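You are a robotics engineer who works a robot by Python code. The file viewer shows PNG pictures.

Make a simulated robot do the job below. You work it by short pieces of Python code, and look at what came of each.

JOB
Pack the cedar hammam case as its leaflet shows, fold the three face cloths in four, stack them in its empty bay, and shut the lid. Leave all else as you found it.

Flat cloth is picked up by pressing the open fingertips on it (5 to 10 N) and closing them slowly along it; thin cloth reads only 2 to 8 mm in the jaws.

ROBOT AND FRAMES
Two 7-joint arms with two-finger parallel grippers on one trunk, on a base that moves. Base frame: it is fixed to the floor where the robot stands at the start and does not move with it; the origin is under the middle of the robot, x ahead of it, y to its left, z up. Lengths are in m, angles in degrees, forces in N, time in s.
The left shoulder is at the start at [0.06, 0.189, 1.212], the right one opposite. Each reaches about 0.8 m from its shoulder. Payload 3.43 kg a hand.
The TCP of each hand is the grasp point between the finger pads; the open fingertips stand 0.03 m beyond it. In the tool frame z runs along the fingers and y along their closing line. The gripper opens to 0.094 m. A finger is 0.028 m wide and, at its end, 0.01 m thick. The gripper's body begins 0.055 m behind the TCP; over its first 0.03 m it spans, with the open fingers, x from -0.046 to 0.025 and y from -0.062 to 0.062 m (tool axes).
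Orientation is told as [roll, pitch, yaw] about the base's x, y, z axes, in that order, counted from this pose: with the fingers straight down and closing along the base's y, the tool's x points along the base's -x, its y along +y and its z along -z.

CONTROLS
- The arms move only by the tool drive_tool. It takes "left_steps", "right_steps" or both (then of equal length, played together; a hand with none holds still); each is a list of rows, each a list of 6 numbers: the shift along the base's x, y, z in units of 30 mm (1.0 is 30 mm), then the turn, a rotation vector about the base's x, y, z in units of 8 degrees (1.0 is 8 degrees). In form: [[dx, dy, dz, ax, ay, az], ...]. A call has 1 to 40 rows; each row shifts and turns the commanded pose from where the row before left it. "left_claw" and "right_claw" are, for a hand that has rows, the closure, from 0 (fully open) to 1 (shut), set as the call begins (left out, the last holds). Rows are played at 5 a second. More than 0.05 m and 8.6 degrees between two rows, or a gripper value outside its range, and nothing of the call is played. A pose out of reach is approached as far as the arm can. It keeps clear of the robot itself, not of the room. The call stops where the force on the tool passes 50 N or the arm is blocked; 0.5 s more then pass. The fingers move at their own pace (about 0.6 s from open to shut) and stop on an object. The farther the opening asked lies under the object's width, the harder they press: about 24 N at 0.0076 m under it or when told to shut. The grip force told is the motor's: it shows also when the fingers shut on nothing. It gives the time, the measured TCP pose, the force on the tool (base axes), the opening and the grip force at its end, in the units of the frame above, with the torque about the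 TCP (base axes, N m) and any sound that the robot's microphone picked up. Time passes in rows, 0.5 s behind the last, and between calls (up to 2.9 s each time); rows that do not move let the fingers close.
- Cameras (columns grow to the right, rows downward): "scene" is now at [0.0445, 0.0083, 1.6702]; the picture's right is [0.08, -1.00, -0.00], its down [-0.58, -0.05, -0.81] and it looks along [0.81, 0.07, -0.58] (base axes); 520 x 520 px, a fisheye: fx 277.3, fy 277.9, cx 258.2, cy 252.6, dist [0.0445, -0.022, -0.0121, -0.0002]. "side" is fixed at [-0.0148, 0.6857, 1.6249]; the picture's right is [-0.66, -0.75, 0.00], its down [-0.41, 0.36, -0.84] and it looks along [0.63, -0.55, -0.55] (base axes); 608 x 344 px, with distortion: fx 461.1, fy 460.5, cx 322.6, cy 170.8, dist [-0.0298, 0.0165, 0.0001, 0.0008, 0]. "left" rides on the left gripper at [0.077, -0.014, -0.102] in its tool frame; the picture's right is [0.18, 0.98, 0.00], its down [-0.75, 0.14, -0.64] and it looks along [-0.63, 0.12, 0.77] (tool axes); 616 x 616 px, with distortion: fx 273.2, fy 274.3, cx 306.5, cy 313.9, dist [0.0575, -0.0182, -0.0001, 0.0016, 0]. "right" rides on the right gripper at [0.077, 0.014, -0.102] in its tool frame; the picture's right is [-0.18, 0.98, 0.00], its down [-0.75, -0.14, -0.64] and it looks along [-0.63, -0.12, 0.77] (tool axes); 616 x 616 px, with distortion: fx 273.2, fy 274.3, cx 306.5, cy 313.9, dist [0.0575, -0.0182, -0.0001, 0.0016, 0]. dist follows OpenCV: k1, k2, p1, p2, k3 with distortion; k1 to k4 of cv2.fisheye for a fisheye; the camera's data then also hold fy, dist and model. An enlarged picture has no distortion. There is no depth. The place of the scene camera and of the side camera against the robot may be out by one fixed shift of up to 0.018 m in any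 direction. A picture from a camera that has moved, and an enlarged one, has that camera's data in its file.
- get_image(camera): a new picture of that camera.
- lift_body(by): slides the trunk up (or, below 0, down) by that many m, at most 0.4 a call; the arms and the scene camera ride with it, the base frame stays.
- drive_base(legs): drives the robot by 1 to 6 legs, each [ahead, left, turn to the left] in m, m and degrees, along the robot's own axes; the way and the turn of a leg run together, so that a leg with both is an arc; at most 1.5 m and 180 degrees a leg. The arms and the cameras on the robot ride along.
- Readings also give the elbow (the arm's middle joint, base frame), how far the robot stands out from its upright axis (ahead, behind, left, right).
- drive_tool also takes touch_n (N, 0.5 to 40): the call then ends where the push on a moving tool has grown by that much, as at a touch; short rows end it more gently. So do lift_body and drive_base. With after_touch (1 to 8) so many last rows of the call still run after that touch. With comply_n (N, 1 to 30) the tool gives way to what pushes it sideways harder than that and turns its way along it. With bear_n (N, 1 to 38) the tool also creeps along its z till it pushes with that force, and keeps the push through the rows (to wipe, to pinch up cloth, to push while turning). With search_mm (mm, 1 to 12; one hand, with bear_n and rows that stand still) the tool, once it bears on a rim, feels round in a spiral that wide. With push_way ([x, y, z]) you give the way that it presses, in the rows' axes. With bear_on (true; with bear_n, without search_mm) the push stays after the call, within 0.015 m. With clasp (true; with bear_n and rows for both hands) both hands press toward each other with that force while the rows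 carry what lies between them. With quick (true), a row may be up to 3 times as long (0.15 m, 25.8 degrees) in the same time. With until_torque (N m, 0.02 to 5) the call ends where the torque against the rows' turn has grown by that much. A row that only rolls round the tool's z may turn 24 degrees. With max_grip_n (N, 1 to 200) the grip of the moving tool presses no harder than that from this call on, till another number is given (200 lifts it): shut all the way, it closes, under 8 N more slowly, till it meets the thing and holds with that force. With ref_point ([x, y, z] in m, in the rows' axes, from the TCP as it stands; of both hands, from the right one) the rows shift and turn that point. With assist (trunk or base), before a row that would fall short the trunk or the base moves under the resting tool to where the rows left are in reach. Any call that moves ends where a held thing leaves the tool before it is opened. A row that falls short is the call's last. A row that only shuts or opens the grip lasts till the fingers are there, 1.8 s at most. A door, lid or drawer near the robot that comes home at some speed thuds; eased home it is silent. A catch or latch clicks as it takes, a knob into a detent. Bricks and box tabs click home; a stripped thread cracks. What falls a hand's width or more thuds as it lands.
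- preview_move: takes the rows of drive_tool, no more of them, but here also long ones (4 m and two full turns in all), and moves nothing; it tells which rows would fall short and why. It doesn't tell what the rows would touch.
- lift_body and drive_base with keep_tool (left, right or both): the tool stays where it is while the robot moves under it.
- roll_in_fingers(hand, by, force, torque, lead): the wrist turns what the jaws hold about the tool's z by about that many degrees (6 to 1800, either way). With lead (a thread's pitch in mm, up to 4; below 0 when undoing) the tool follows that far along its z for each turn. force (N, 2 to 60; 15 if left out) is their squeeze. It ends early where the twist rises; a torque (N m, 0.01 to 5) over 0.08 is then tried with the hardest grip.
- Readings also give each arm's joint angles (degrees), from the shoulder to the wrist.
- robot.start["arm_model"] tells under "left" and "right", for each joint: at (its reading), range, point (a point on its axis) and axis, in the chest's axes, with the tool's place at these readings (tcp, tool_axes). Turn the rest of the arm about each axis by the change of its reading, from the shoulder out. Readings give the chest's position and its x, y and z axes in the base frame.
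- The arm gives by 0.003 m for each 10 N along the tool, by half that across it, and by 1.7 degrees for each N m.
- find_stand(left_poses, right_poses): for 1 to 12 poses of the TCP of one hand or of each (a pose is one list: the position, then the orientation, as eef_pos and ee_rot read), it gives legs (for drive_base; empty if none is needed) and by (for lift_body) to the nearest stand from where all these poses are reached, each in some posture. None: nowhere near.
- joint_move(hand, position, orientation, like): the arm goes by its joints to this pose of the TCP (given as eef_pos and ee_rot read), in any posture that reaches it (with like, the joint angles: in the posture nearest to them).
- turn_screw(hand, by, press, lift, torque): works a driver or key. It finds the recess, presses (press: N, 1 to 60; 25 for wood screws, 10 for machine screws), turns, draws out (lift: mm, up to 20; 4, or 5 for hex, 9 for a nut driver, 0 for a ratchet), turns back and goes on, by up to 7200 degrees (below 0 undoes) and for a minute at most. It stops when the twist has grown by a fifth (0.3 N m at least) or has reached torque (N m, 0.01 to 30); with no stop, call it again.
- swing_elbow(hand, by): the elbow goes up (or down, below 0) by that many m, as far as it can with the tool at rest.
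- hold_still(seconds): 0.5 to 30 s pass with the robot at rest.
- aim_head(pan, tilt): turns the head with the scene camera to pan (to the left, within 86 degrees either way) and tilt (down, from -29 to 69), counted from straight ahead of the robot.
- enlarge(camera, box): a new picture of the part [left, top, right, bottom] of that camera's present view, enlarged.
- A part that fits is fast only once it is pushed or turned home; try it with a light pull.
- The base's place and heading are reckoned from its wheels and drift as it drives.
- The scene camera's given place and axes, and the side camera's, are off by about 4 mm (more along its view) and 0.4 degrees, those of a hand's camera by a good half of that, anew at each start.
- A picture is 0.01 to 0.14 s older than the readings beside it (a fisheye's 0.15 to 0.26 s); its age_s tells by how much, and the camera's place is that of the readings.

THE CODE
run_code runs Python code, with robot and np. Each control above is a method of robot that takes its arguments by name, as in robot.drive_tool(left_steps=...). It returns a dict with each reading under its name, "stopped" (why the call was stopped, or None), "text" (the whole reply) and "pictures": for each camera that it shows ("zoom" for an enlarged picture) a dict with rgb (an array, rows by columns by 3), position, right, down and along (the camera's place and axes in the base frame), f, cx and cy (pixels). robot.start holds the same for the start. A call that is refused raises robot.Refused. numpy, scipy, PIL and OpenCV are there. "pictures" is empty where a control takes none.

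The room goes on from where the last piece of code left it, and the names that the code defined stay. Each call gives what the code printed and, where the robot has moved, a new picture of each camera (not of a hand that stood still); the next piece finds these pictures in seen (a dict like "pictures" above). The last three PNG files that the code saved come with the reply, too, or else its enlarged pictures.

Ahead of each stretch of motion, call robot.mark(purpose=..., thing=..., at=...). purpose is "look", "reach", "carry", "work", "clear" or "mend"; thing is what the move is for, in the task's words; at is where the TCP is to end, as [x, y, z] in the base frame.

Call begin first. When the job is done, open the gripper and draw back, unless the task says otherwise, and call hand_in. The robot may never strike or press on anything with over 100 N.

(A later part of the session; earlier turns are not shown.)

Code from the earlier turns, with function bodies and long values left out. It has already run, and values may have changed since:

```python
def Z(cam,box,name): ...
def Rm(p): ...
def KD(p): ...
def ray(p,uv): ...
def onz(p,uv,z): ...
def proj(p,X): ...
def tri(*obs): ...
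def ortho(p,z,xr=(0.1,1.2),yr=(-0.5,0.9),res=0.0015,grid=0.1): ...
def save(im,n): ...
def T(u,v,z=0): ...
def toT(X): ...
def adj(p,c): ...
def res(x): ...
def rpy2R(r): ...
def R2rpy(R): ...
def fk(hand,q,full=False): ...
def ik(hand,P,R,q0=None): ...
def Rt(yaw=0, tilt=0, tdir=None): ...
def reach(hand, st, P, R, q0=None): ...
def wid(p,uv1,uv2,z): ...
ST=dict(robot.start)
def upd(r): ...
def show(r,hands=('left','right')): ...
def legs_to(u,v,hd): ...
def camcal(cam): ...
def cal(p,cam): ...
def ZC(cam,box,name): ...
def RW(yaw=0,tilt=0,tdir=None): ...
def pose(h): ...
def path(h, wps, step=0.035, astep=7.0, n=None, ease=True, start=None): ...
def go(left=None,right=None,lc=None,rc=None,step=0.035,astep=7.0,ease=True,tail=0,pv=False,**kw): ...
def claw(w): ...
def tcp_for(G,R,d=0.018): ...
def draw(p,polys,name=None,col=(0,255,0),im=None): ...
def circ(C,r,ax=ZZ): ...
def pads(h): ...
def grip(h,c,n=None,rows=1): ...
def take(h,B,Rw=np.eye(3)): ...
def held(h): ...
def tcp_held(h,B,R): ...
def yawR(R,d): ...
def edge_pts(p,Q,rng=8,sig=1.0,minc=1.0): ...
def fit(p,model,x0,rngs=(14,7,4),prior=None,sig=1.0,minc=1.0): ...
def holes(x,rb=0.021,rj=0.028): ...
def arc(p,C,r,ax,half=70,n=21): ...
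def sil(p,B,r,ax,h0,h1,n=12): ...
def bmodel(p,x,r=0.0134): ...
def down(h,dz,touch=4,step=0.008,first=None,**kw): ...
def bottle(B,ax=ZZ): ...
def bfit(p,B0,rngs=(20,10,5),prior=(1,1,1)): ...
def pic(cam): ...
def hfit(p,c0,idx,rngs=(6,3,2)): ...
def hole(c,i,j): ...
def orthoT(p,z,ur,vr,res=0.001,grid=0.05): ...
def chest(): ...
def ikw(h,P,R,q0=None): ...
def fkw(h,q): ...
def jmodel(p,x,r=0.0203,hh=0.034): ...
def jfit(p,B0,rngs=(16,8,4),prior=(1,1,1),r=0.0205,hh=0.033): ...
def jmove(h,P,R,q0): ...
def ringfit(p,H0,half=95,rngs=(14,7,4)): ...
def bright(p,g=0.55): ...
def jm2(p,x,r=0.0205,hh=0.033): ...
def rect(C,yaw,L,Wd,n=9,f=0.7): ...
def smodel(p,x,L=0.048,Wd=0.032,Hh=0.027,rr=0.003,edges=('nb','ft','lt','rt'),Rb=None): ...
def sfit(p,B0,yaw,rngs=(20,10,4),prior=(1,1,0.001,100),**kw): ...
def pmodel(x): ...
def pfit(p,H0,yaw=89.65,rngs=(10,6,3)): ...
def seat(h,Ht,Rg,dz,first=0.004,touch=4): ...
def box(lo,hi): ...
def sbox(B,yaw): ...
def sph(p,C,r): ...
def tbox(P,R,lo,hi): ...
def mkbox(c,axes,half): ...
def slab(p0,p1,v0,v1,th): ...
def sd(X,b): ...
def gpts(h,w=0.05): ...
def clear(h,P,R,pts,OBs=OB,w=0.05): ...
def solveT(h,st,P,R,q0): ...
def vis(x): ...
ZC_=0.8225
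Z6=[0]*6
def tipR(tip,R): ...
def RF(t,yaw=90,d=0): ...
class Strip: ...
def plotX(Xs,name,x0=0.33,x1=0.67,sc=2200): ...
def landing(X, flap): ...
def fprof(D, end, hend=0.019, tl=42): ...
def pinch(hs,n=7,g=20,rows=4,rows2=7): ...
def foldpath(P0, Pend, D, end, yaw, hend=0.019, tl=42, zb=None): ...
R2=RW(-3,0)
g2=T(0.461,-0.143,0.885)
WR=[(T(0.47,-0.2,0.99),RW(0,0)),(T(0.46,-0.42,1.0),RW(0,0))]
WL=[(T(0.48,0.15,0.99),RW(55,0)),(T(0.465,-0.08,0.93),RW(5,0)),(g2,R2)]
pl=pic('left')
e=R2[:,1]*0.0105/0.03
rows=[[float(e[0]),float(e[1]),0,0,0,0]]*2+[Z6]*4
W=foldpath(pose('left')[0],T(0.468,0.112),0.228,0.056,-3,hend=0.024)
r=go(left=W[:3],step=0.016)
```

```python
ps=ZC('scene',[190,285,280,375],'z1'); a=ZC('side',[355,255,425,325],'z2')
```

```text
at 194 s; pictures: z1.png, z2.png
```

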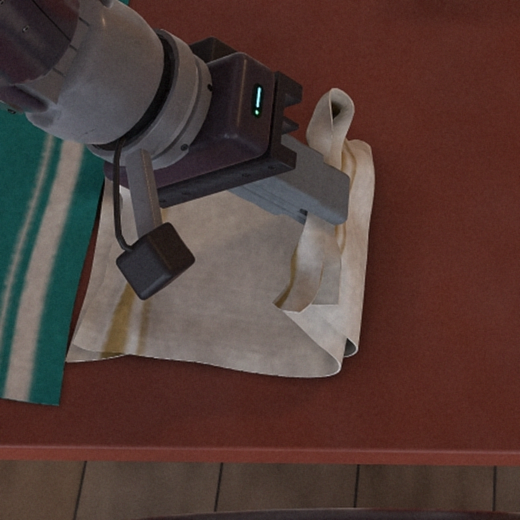

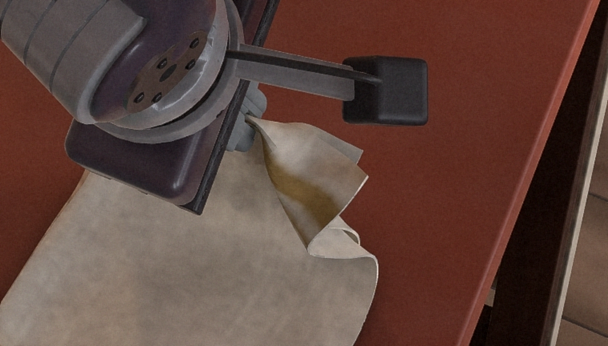

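```python
W=foldpath(T(0.4593,-0.1157),T(0.468,0.112),0.228,0.058,-3,hend=0.024,tl=50)
r=go(left=W[3:],pv=True,step=0.016)
assert 'every row' in r['text']
r=go(left=W[3:],step=0.016)
b=ZC('left',[136,60,476,400],'z1'); ps=ZC('scene',[180,285,270,375],'z2'); a=ZC('side',[310,244,430,344],'z3')
```

```text
9 every row is in reach
t=196.2 stop=None
 left T[0.4665 0.0773 0.8656] rot[-50.0, -0.5, 19.4] F[-0.8, 1.0, 0.1] w=0.0037 g=19.8 q[17.7, 53.7, 63.6, 51.3, 61.7, 54.8, -77.6]
 base [0.1013, -0.0194, 22.2] chest [0.1057, -0.0211, 1.2659]
at 196 s; pictures: scene, left, side, z1.png, z2.png, z3.png
```

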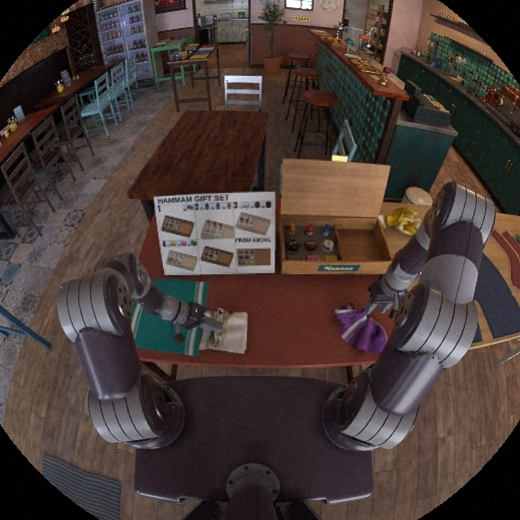

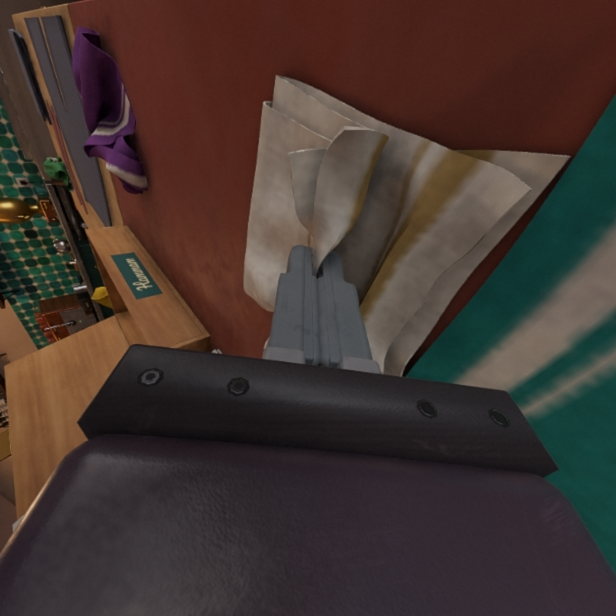

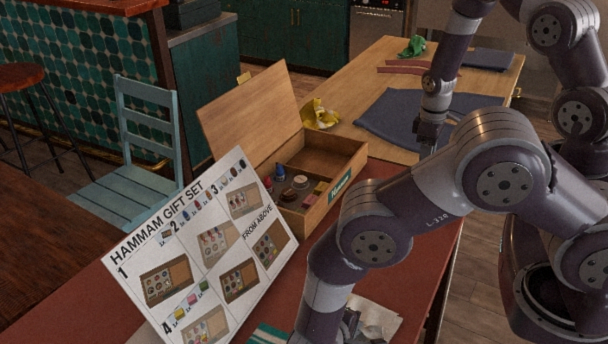

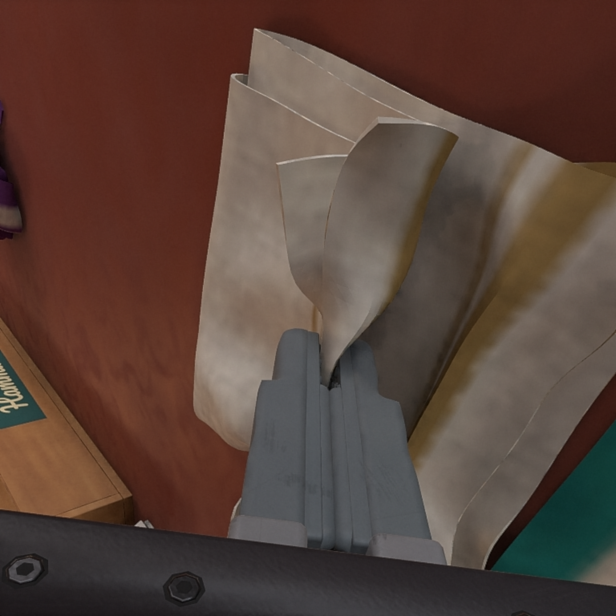

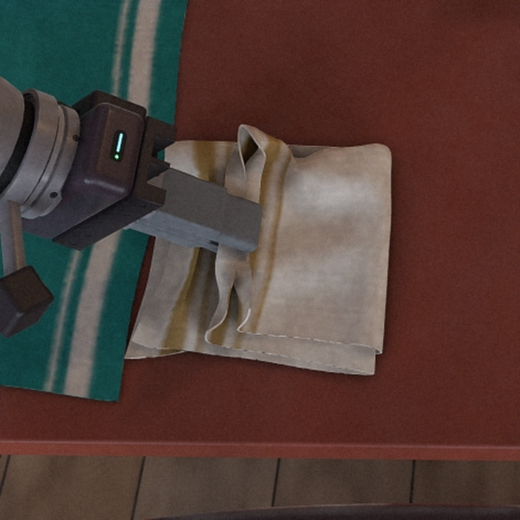

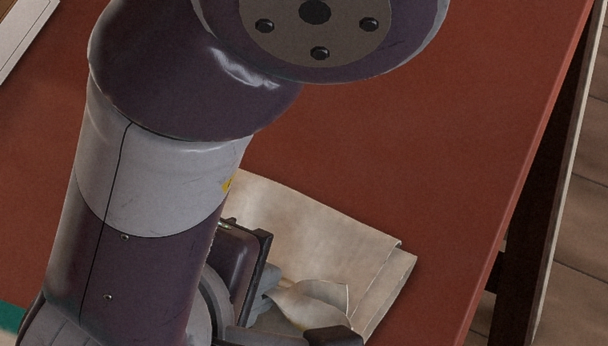

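```python
print(toT(onz(ps,[(384,352),(375,375),(390,147),(125,359),(165,143)],ZC_+0.003)))
robot.mark(purpose='clear',thing='cream face cloth',at=list(T(0.48,0.2,0.97)))
r=grip('left',claw(0.018))
Rl=pose('left')[1]
W=[tipR(T(0.468,0.085,ZC_+0.034),RW(-3,48,-93)),tipR(T(0.47,0.13,ZC_+0.065),RW(-3,35,-93)),(T(0.49,0.22,0.985),RW(10,0))]
r=go(left=W,step=0.022)
ps=ZC('scene',[180,285,270,375],'z2'); a=ZC('side',[310,244,430,344],'z3')
save(orthoT(ps,ZC_+0.003,(0.36,0.58),(-0.06,0.16),0.0004,0.02),'z1')
```

```text
[[ 0.4034 -0.0293  0.8255]
 [ 0.3899 -0.0244  0.8255]
 [ 0.5364 -0.0293  0.8255]
 [ 0.399   0.1256  0.8255]
 [ 0.539   0.1189  0.8255]]
t=196.8 stop=None
 left T[0.4665 0.0771 0.8658] rot[-50.0, -0.4, 19.4] F[-0.9, 1.0, -0.1] w=0.0177 g=0.0 q[17.6, 53.6, 63.6, 51.3, 61.7, 54.7, -77.5]
 base [0.1013, -0.0194, 22.2] chest [0.1058, -0.0211, 1.2659]
  ! left_mean force: [-0.82, 1.04, 0.04]
  ! right_mean force: [-0.33, -0.02, -0.33]
t=199.5 stop=None
 left T[0.4897 0.2197 0.9846] rot[-0.1, 0.1, 31.8] F[0.3, -0.2, 0.0] w=0.0177 g=0.1 q[14.6, 22.0, 50.0, 86.4, 0.5, 21.6, -5.7]
 base [0.1013, -0.0194, 22.2] chest [0.1057, -0.0212, 1.2659]
at 199 s; pictures: scene, left, side, z2.png, z3.png, z1.png
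```

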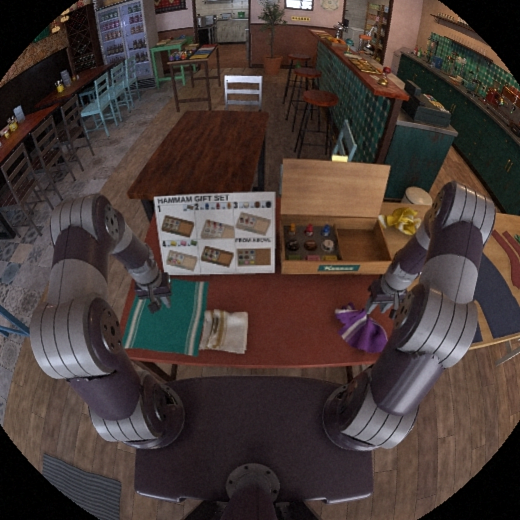

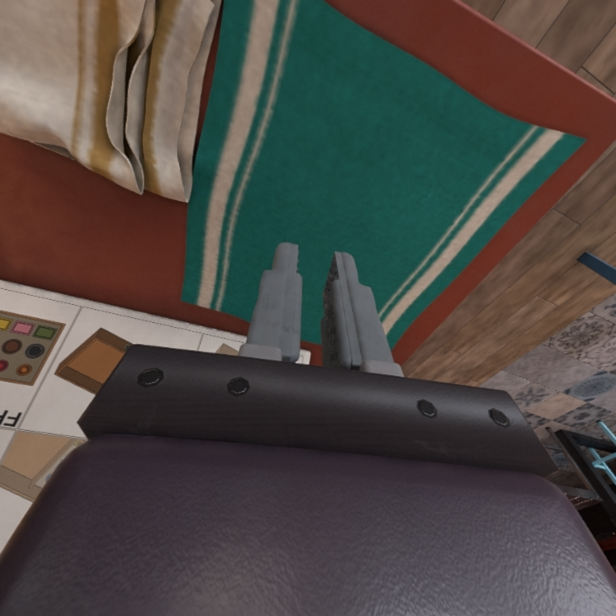

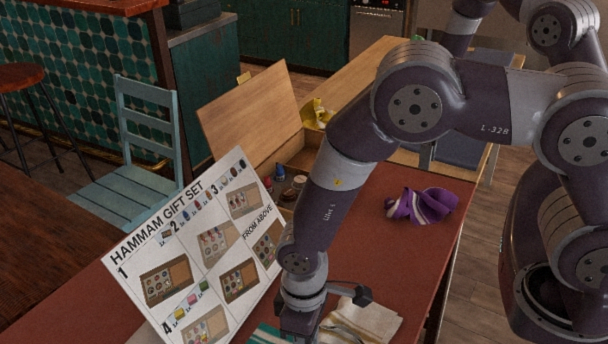

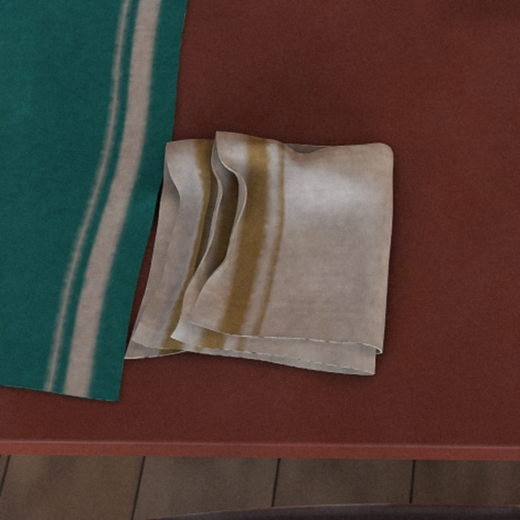

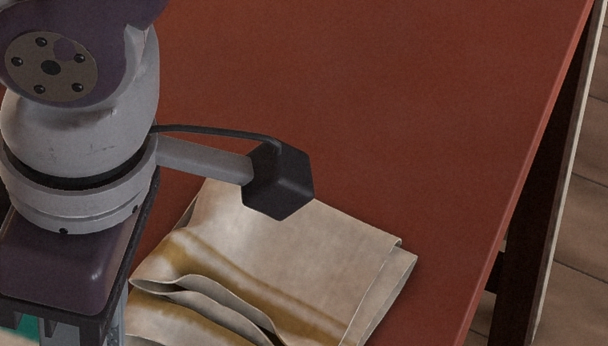

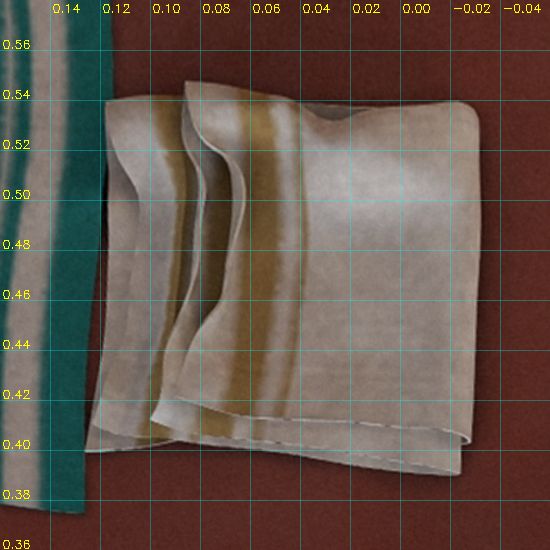

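```python
pl=ZC('left',[60,0,260,220],'z1')
sd_=cal(a,'side') if 'cam' not in a else a
print('top far corner',tri((ps,(216,132)),(a,(128,283))))
print('bottom far corner',tri((ps,(166,142)),(cal(seen['left'],'left'),(188,202))))
print('top far corner',tri((ps,(216,132)),(cal(seen['left'],'left'),(141,194))))
```

```text
top far corner (array([0.4694, 0.2835, 0.8309]), [2.2, 2.2])
bottom far corner (array([0.4508, 0.3103, 0.8305]), [2.3, 2.3])
top far corner (array([0.4659, 0.2797, 0.8413]), [1.9, 1.9])
at 199 s; pictures: z1.png
```

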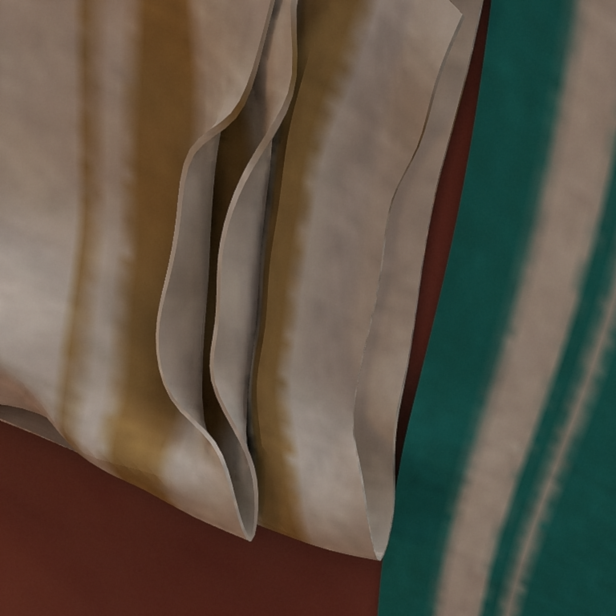

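```python
def match(p1,uv,p2,curve):
    c=np.array(curve,float); t=np.linspace(0,len(c)-1,200); C=np.c_[np.interp(t,np.arange(len(c)),c[:,0]),np.interp(t,np.arange(len(c)),c[:,1])]
    best=min(((tri((p1,uv),(p2,x))) for x in C),key=lambda r:r[1][0]); return toT(best[0]),best[1]
top=[(270,0),(255,60),(232,115),(190,150),(178,200),(168,280),(158,340),(168,395),(205,432)]
sec=[(295,0),(292,80),(270,135),(235,195),(220,260),(214,340),(215,385),(240,440)]
for uv in [(243,195),(238,220),(228,255),(210,280)]: print('top',match(ps,uv,pl,top))
for uv in [(221,195),(217,220),(208,255),(195,285)]: print('sec',match(ps,uv,pl,sec))
print(toT(tri((ps,(216,132)),(pl,(251,541)))[0]),toT(tri((ps,(166,142)),(pl,(381,560)))[0]))
```

```text
top (array([0.4961, 0.0618, 0.8405]), [0.1, 0.1])
top (array([0.4798, 0.0635, 0.84  ]), [0.1, 0.1])
top (array([0.4576, 0.0677, 0.8393]), [0.1, 0.1])
top (array([0.442 , 0.0772, 0.8391]), [0.1, 0.1])
sec (array([0.4954, 0.0754, 0.8422]), [0.1, 0.1])
sec (array([0.4791, 0.0762, 0.8422]), [0.1, 0.1])
sec (array([0.4569, 0.0797, 0.8411]), [0.1, 0.1])
sec (array([0.4399, 0.0864, 0.8365]), [0.0, 0.0])
[0.5377 0.0831 0.8406] [0.5346 0.1169 0.8309]
at 199 s; pictures: none, as the robot has not moved
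```

```python
robot.mark(purpose='mend',thing='cream face cloth',at=list(T(0.47,0.078,0.86)))
Rm_=RW(-6,15,-96)
tp=T(0.470,0.069,0.8305)
r=go(left=[(T(0.48,0.13,0.93),RW(0,10,-96)),tipR(tp-0.03*Rm_[:,2],Rm_)],lc=claw(0.032),step=0.028)
b=ZC('left',[190,120,430,360],'z1')
save(draw(b,pads('left')+[q+0.03*Rm_[:,2] for q in pads('left')]),'z1')
```

```text
t=201.4 stop=None
 left T[0.4721 0.0842 0.8889] rot[-14.9, 0.1, 16.4] F[-0.1, 0.5, 0.2] w=0.0316 g=0.0 q[1.0, 30.4, 69.2, 66.7, 44.6, 21.4, -49.9]
 base [0.1013, -0.0194, 22.2] chest [0.1058, -0.0215, 1.2659]
at 201 s; pictures: scene, left, side, z1.png
```

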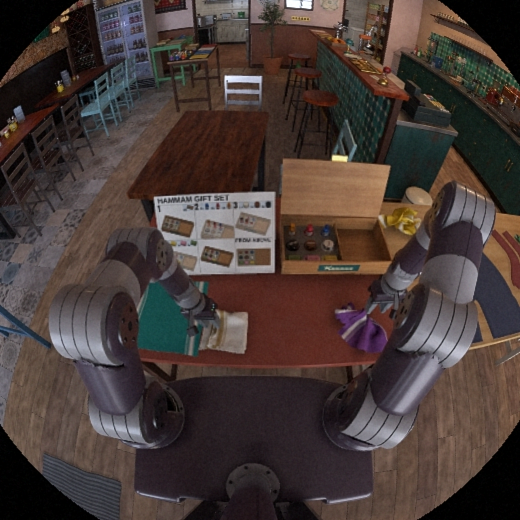

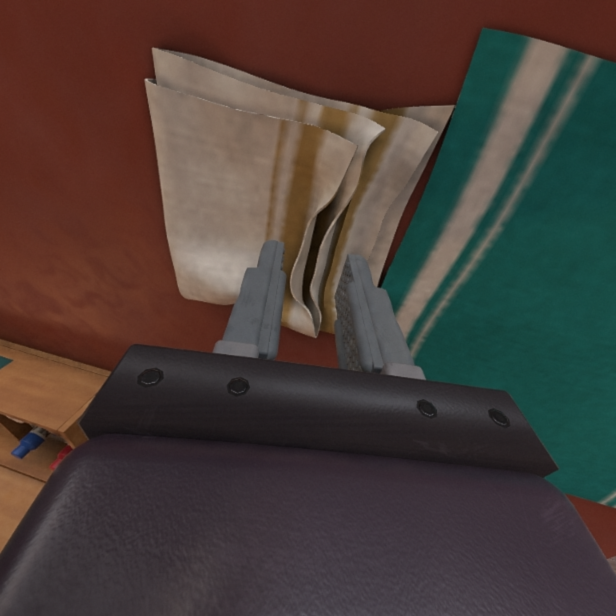

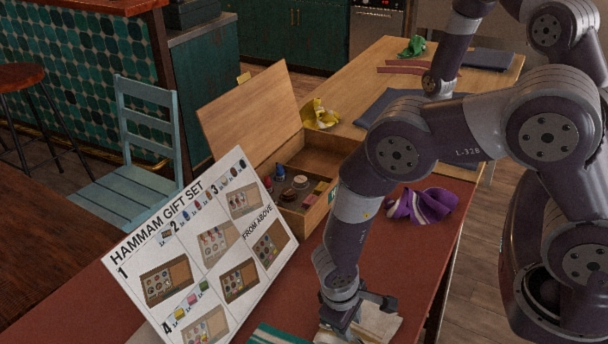

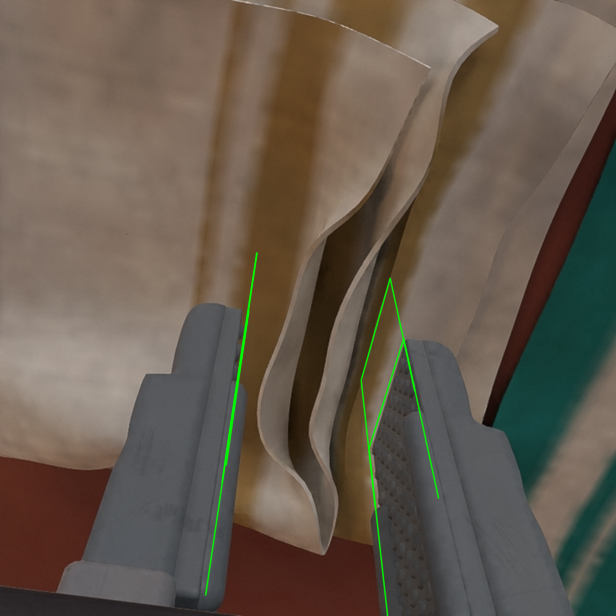

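```python
tp=T(0.471,0.069,0.8315)
r=go(left=[tipR(tp,Rm_)],step=0.015)
r=grip('left',1.0,12,rows=3)
b=ZC('left',[190,120,430,360],'z1')
```

```text
t=202.4 stop=None
 left T[0.4719 0.0771 0.8597] rot[-15.0, 0.1, 16.4] F[0.1, 0.5, -0.2] w=0.0316 g=0.0 q[-0.2, 36.3, 70.4, 60.7, 47.5, 20.5, -51.6]
 base [0.1013, -0.0194, 22.2] chest [0.106, -0.0215, 1.2659]
t=204.1 stop=None
 left T[0.4717 0.077  0.8611] rot[-15.3, 0.0, 16.0] F[-0.2, -0.8, 3.7] w=0.0041 g=13.7 q[0.1, 36.0, 70.8, 60.5, 47.6, 20.9, -52.4]
 base [0.1013, -0.0195, 22.2] chest [0.1059, -0.0217, 1.2659]
  ! left_mean force: [-0.05, 0.1, 1.27]
  ! right_mean force: [-0.35, -0.07, -0.36]
at 204 s; pictures: scene, left, side, z1.png
```

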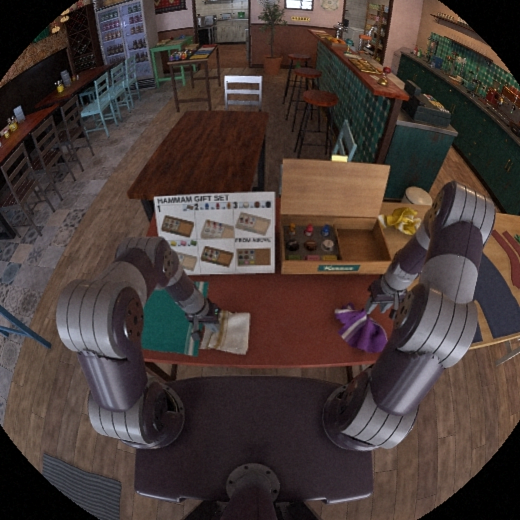

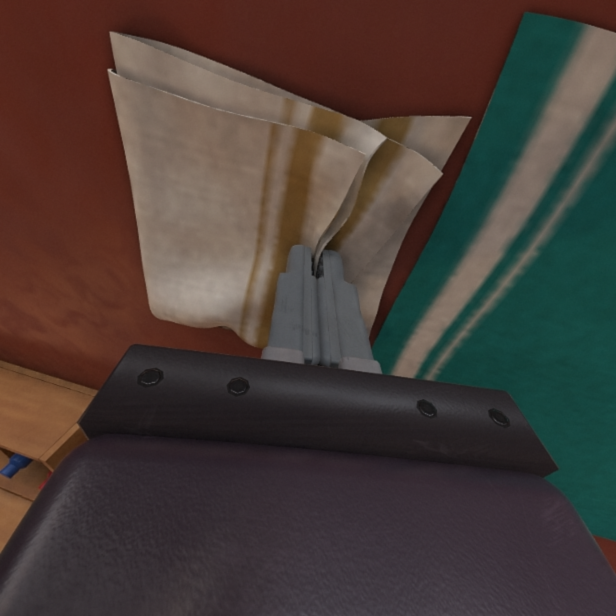

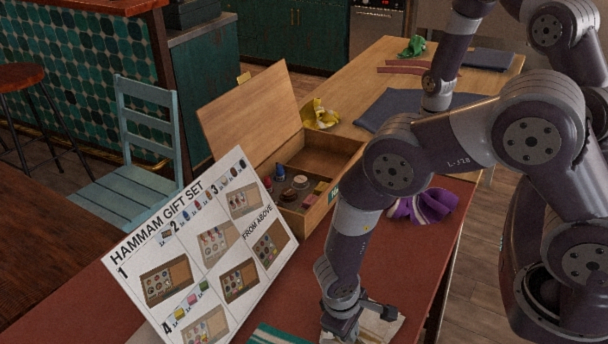

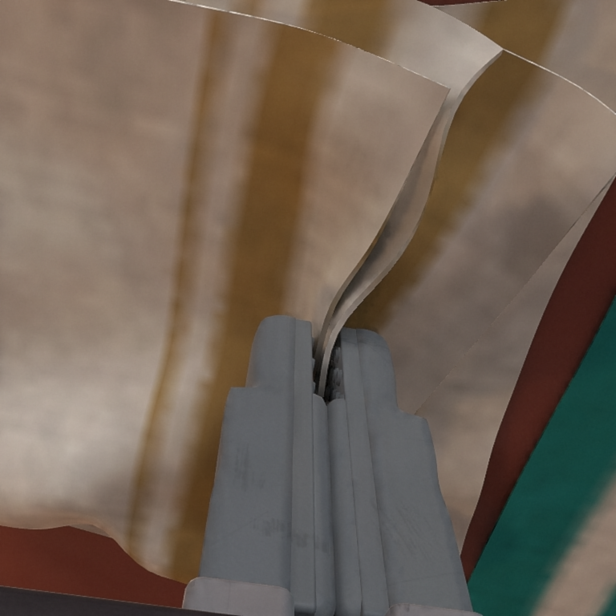

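```python
r=go(left=[tipR(T(0.471,0.068,0.852),RW(-6,25,-96))],step=0.012)
b=ZC('left',[190,100,470,380],'z1'); ps=ZC('scene',[180,285,270,375],'z2')
```

```text
t=205.1 stop=None
 left T[0.4722 0.0808 0.8776] rot[-24.6, 0.1, 16.5] F[0.2, 0.4, 0.0] w=0.0031 g=11.3 q[6.0, 34.1, 73.4, 57.4, 51.8, 31.2, -60.5]
 base [0.1013, -0.0194, 22.2] chest [0.1059, -0.0212, 1.2658]
at 205 s; pictures: scene, left, side, z1.png, z2.png
```

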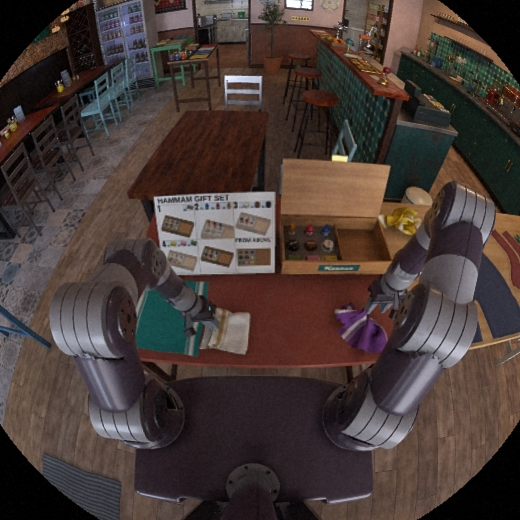

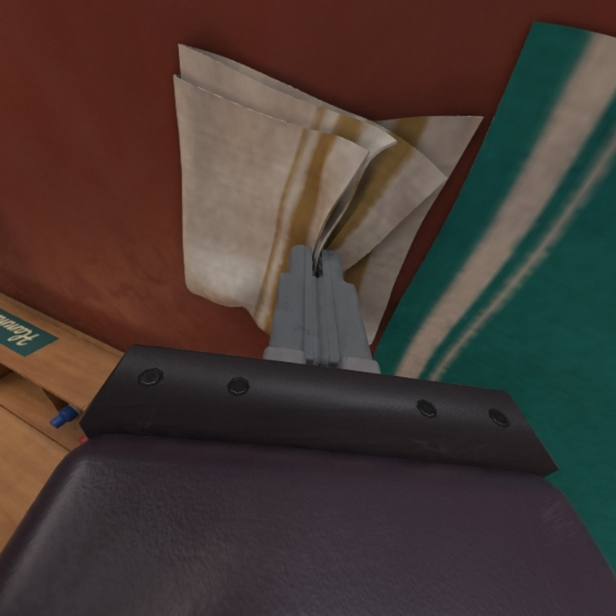

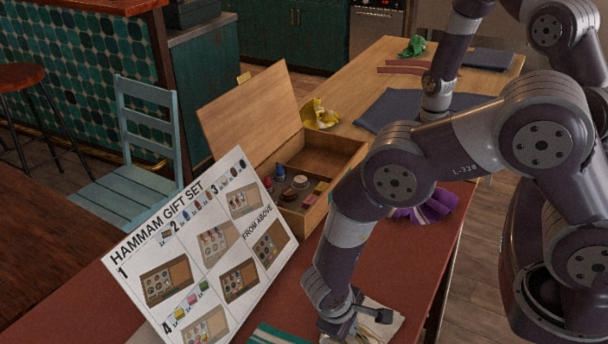

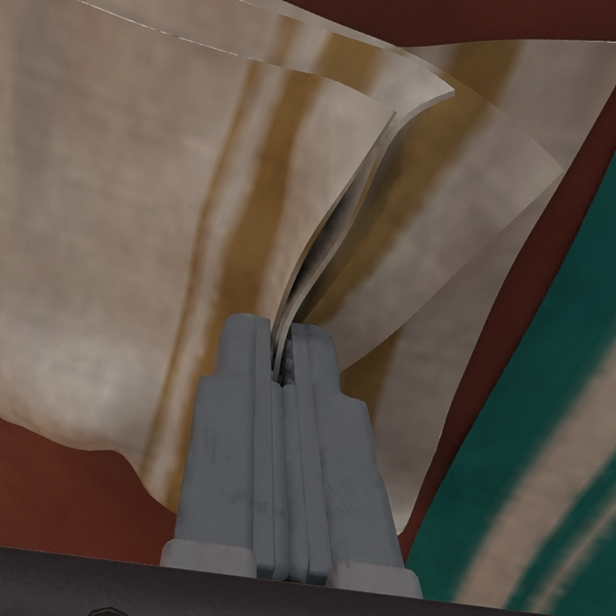

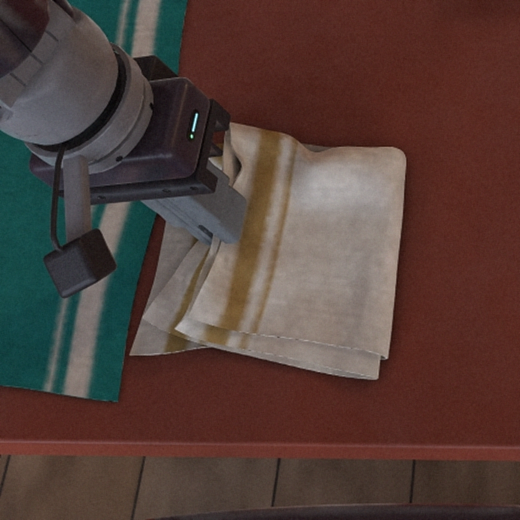

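```python
r=go(left=[tipR(T(0.471,0.070,0.8385),RW(-6,25,-96))],step=0.012)
r=grip('left',claw(0.014),rows=2)
b=ZC('left',[230,170,410,350],'z1')
```

```text
t=206.1 stop=None
 left T[0.4724 0.0824 0.8658] rot[-25.1, 0.1, 16.4] F[0.0, 0.5, -0.1] w=0.0031 g=11.5 q[6.5, 37.1, 73.2, 55.0, 52.4, 31.5, -61.7]
 base [0.1013, -0.0194, 22.2] chest [0.1061, -0.0213, 1.2659]
t=206.8 stop=None
 left T[0.4723 0.082  0.866 ] rot[-25.0, 0.2, 15.9] F[0.2, 0.9, -0.3] w=0.0143 g=0.0 q[6.4, 37.2, 72.9, 55.1, 51.9, 31.6, -61.6]
 base [0.1013, -0.0194, 22.2] chest [0.1061, -0.0213, 1.2659]
  ! left_mean force: [0.06, 0.81, -0.24]
  ! right_mean force: [-0.3, -0.05, -0.67]
at 207 s; pictures: scene, left, side, z1.png
```

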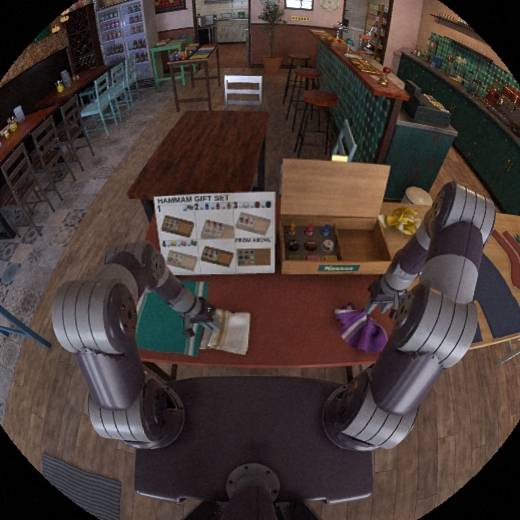

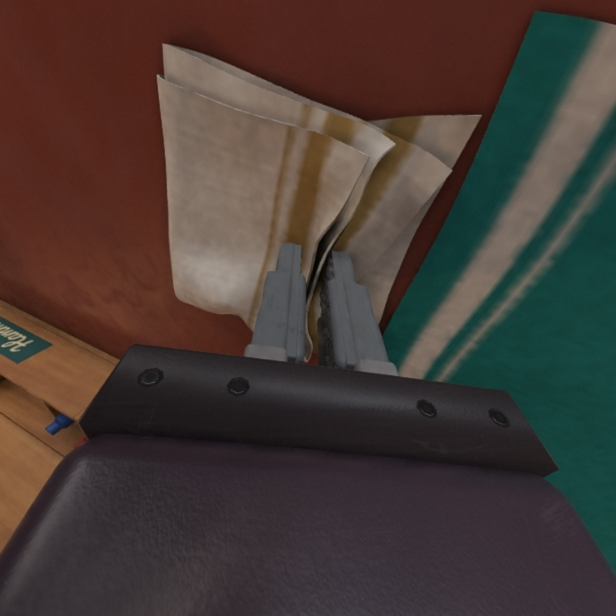

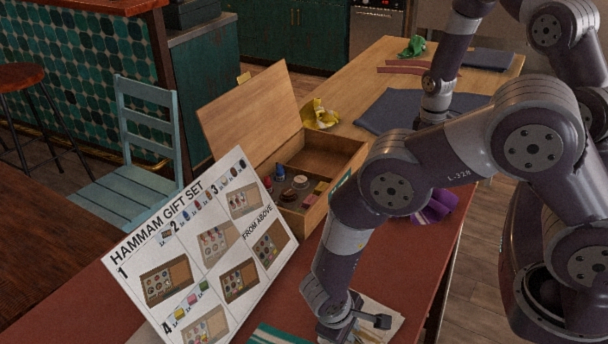

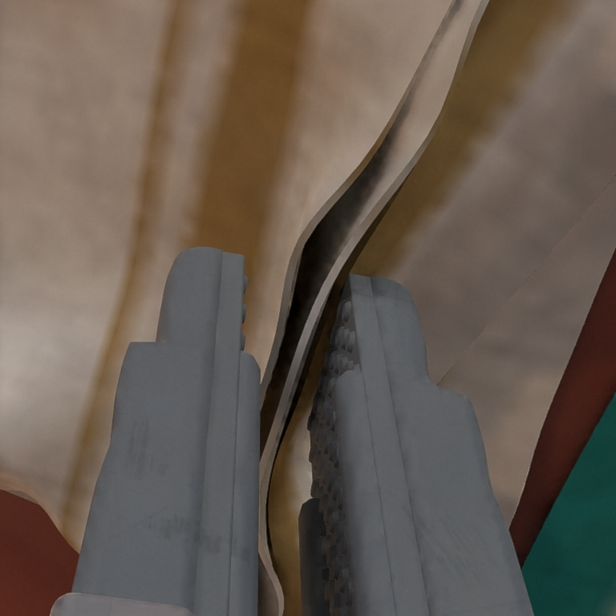

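```python
r=grip('left',1.0,12,rows=2)
b=ZC('left',[230,170,410,350],'z1')
r=go(left=[tipR(T(0.471,0.078,0.853),RW(-6,38,-96)),tipR(T(0.471,0.088,0.853),RW(-5,45,-95))],step=0.01)
b=ZC('left',[130,60,490,400],'z2'); ps=ZC('scene',[180,285,270,375],'z3')
```

```text
t=208.2 stop=None
 left T[0.4726 0.0824 0.8662] rot[-25.0, 0.0, 15.9] F[0.2, 0.8, -0.2] w=0.0027 g=12.1 q[6.4, 37.1, 73.0, 55.1, 52.0, 31.5, -61.7]
 base [0.1013, -0.0194, 22.2] chest [0.1061, -0.0213, 1.2659]
  ! left_mean force: [0.19, 0.83, -0.32]
  ! right_mean force: [-0.28, -0.1, -0.66]
t=209.6 stop=None
 left T[0.4726 0.1097 0.8734] rot[-45.2, 0.1, 17.5] F[-0.3, 1.0, -0.3] w=0.0027 g=12.5 q[20.1, 49.1, 67.8, 46.2, 52.5, 54.1, -70.9]
 base [0.1013, -0.0194, 22.2] chest [0.1059, -0.0209, 1.266]
at 210 s; pictures: scene, left, side, z1.png, z2.png, z3.png
```

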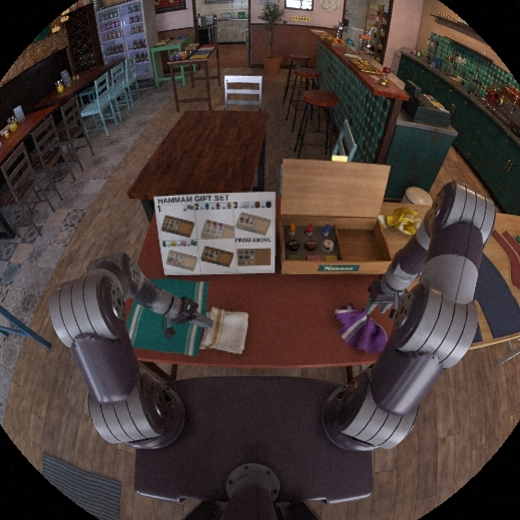

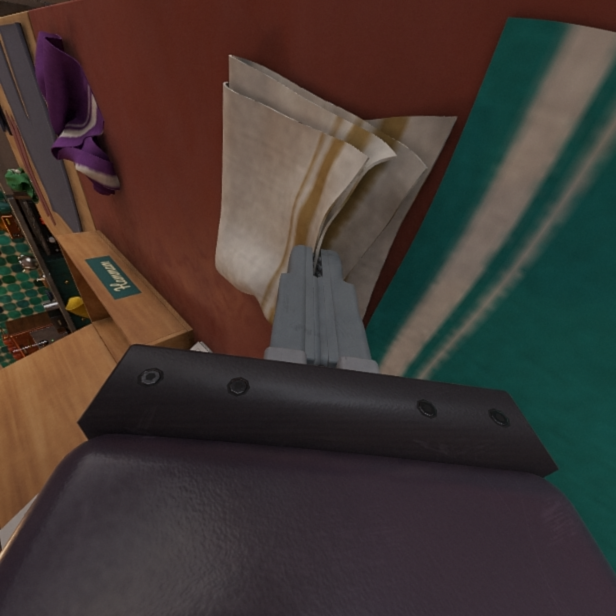

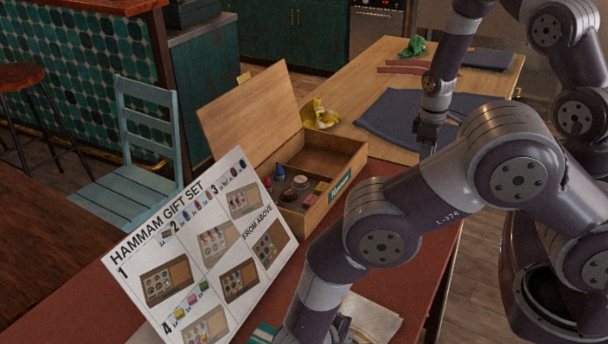

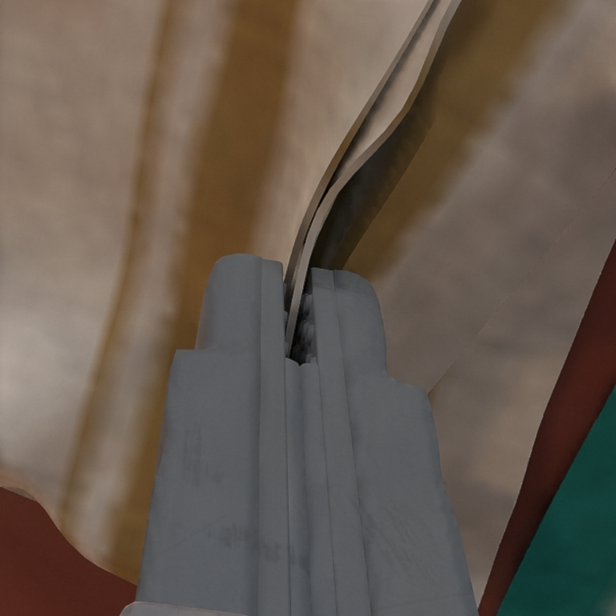

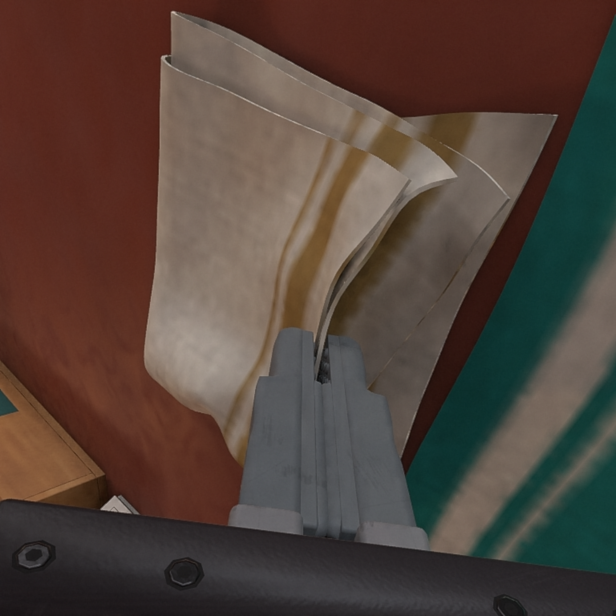

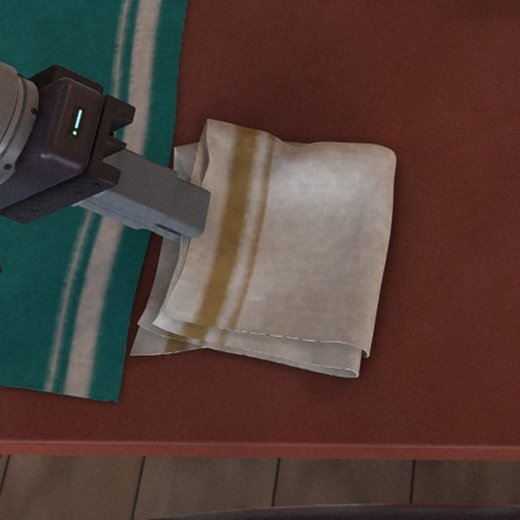

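```python
r=go(left=[tipR(T(0.466,0.100,0.847),RW(-3,45,-93)),tipR(T(0.463,0.106,0.835),RW(-2,45,-92))],step=0.008)
robot.mark(purpose='clear',thing='cream face cloth',at=list(T(0.49,0.24,0.985)))
r=grip('left',claw(0.013))
r=go(left=[tipR(T(0.464,0.125,0.85),RW(-2,42,-92)),tipR(T(0.47,0.16,0.89),RW(5,25,-92)),(T(0.50,0.26,0.99),RW(30,0))],step=0.025)
ps=ZC('scene',[180,285,270,375],'z2'); a=ZC('side',[310,244,430,344],'z3')
save(orthoT(ps,ZC_+0.003,(0.36,0.58),(-0.06,0.16),0.0004,0.02),'z1')
```

```text
t=211.1 stop=None
 left T[0.4639 0.1269 0.8565] rot[-44.8, 0.2, 19.9] F[-0.6, 0.9, 0.0] w=0.0027 g=12.3 q[23.5, 52.1, 67.8, 44.7, 52.3, 53.0, -72.5]
 base [0.1013, -0.0194, 22.2] chest [0.1057, -0.0209, 1.266]
t=211.6 stop=None
 left T[0.4642 0.1267 0.8566] rot[-45.3, -0.1, 20.3] F[-0.4, 1.3, 0.0] w=0.0126 g=0.1 q[23.7, 52.3, 67.9, 44.5, 52.9, 53.3, -73.0]
 base [0.1013, -0.0194, 22.2] chest [0.1057, -0.0209, 1.2659]
  ! left_mean force: [-0.57, 1.1, 0.08]
  ! right_mean force: [-0.16, -0.14, -0.4]
t=214.1 stop=None
 left T[0.5003 0.2602 0.9901] rot[0.3, -0.1, 52.2] F[0.3, 0.0, 0.1] w=0.0126 g=0.0 q[19.9, 21.5, 53.6, 77.7, -0.6, 27.1, 10.3]
 base [0.1013, -0.0194, 22.2] chest [0.1057, -0.0211, 1.266]
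at 214 s; pictures: scene, left, side, z2.png, z3.png, z1.png
```

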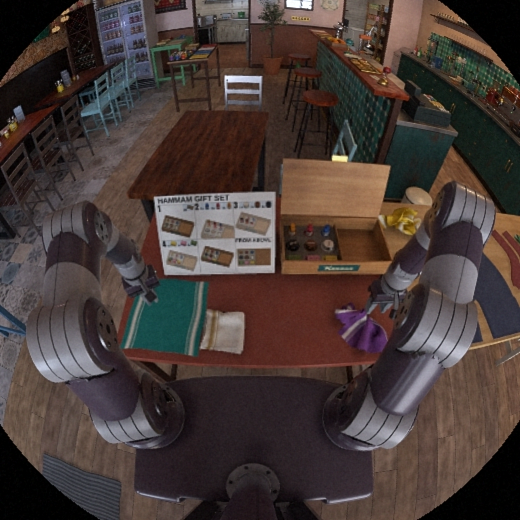

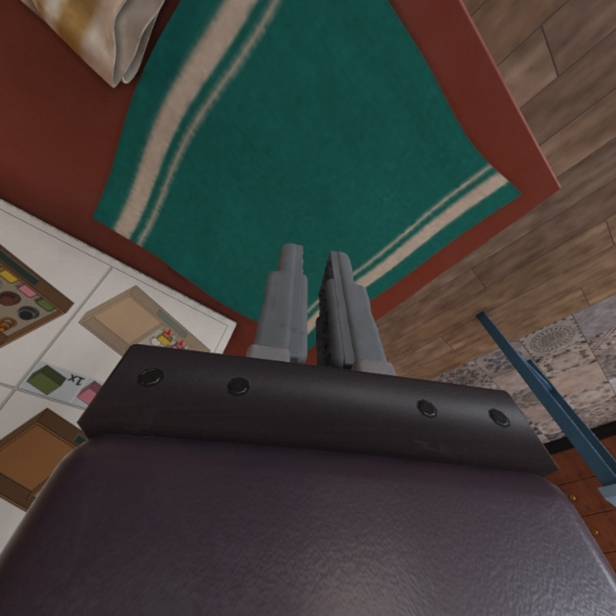

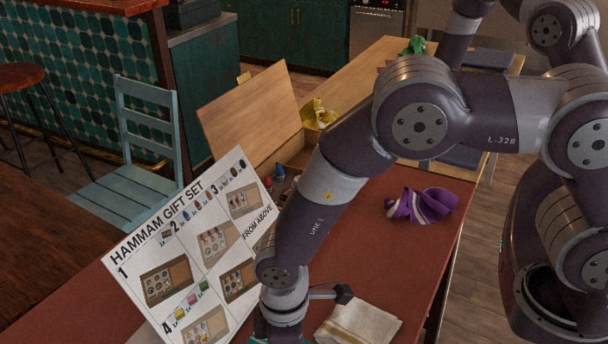

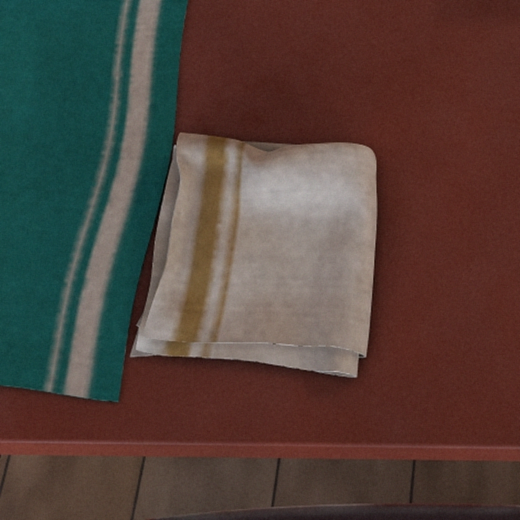

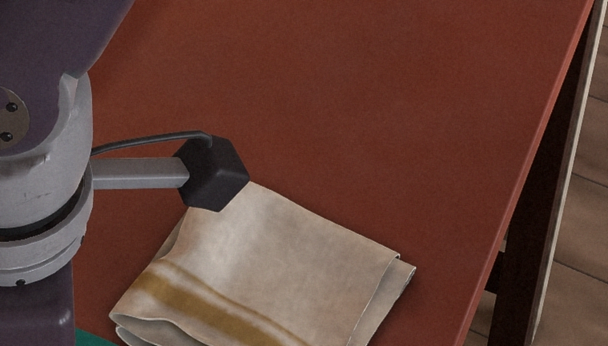

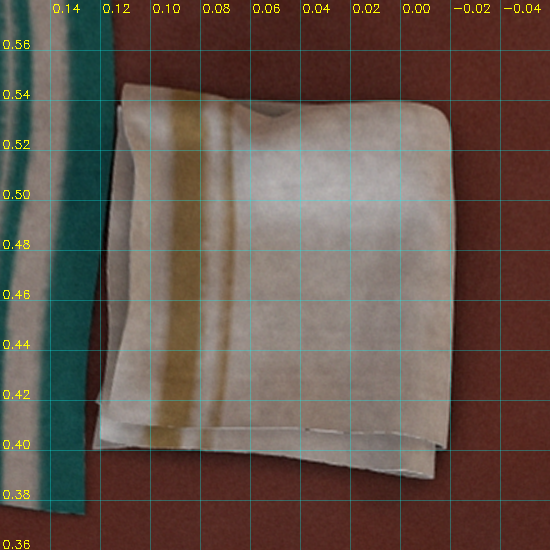

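```python
robot.mark(purpose='reach',thing='teal face cloth',at=list(T(0.64,0.38,0.855)))
x,y,h=ST['robot x, y, heading']; d=T(0.062,0.265)[:2]-[x,y]; a_=np.radians(h)
r=upd(robot.drive_base(legs=[[float(d[0]*np.cos(a_)+d[1]*np.sin(a_)),float(-d[0]*np.sin(a_)+d[1]*np.cos(a_)),0.0]])); show(r)
ps=ZC('scene',[175,235,335,395],'z2')
save(orthoT(ps,ZC_,(0.33,0.73),(-0.04,0.48),0.0007,0.02),'z1')
```

```text
t=216.4 stop=None
 left T[0.4726 0.5837 0.9903] rot[0.4, -0.1, 52.2] F[0.6, -0.4, 0.3] w=0.0126 g=0.1 q[20.0, 21.6, 53.6, 77.6, -0.6, 27.1, 10.2]
 right T[ 0.4332 -0.0961  0.9996] rot[0.2, -0.2, 22.5] F[-0.6, -0.2, 0.3] w=0.0364 g=0.0 q[29.3, 36.4, 18.8, 108.6, 0.7, 16.0, -29.9]
 base [-0.0427, 0.2701, 22.7] chest [-0.0411, 0.2668, 1.2658]
at 216 s; pictures: scene, right, left, side, z2.png, z1.png
```

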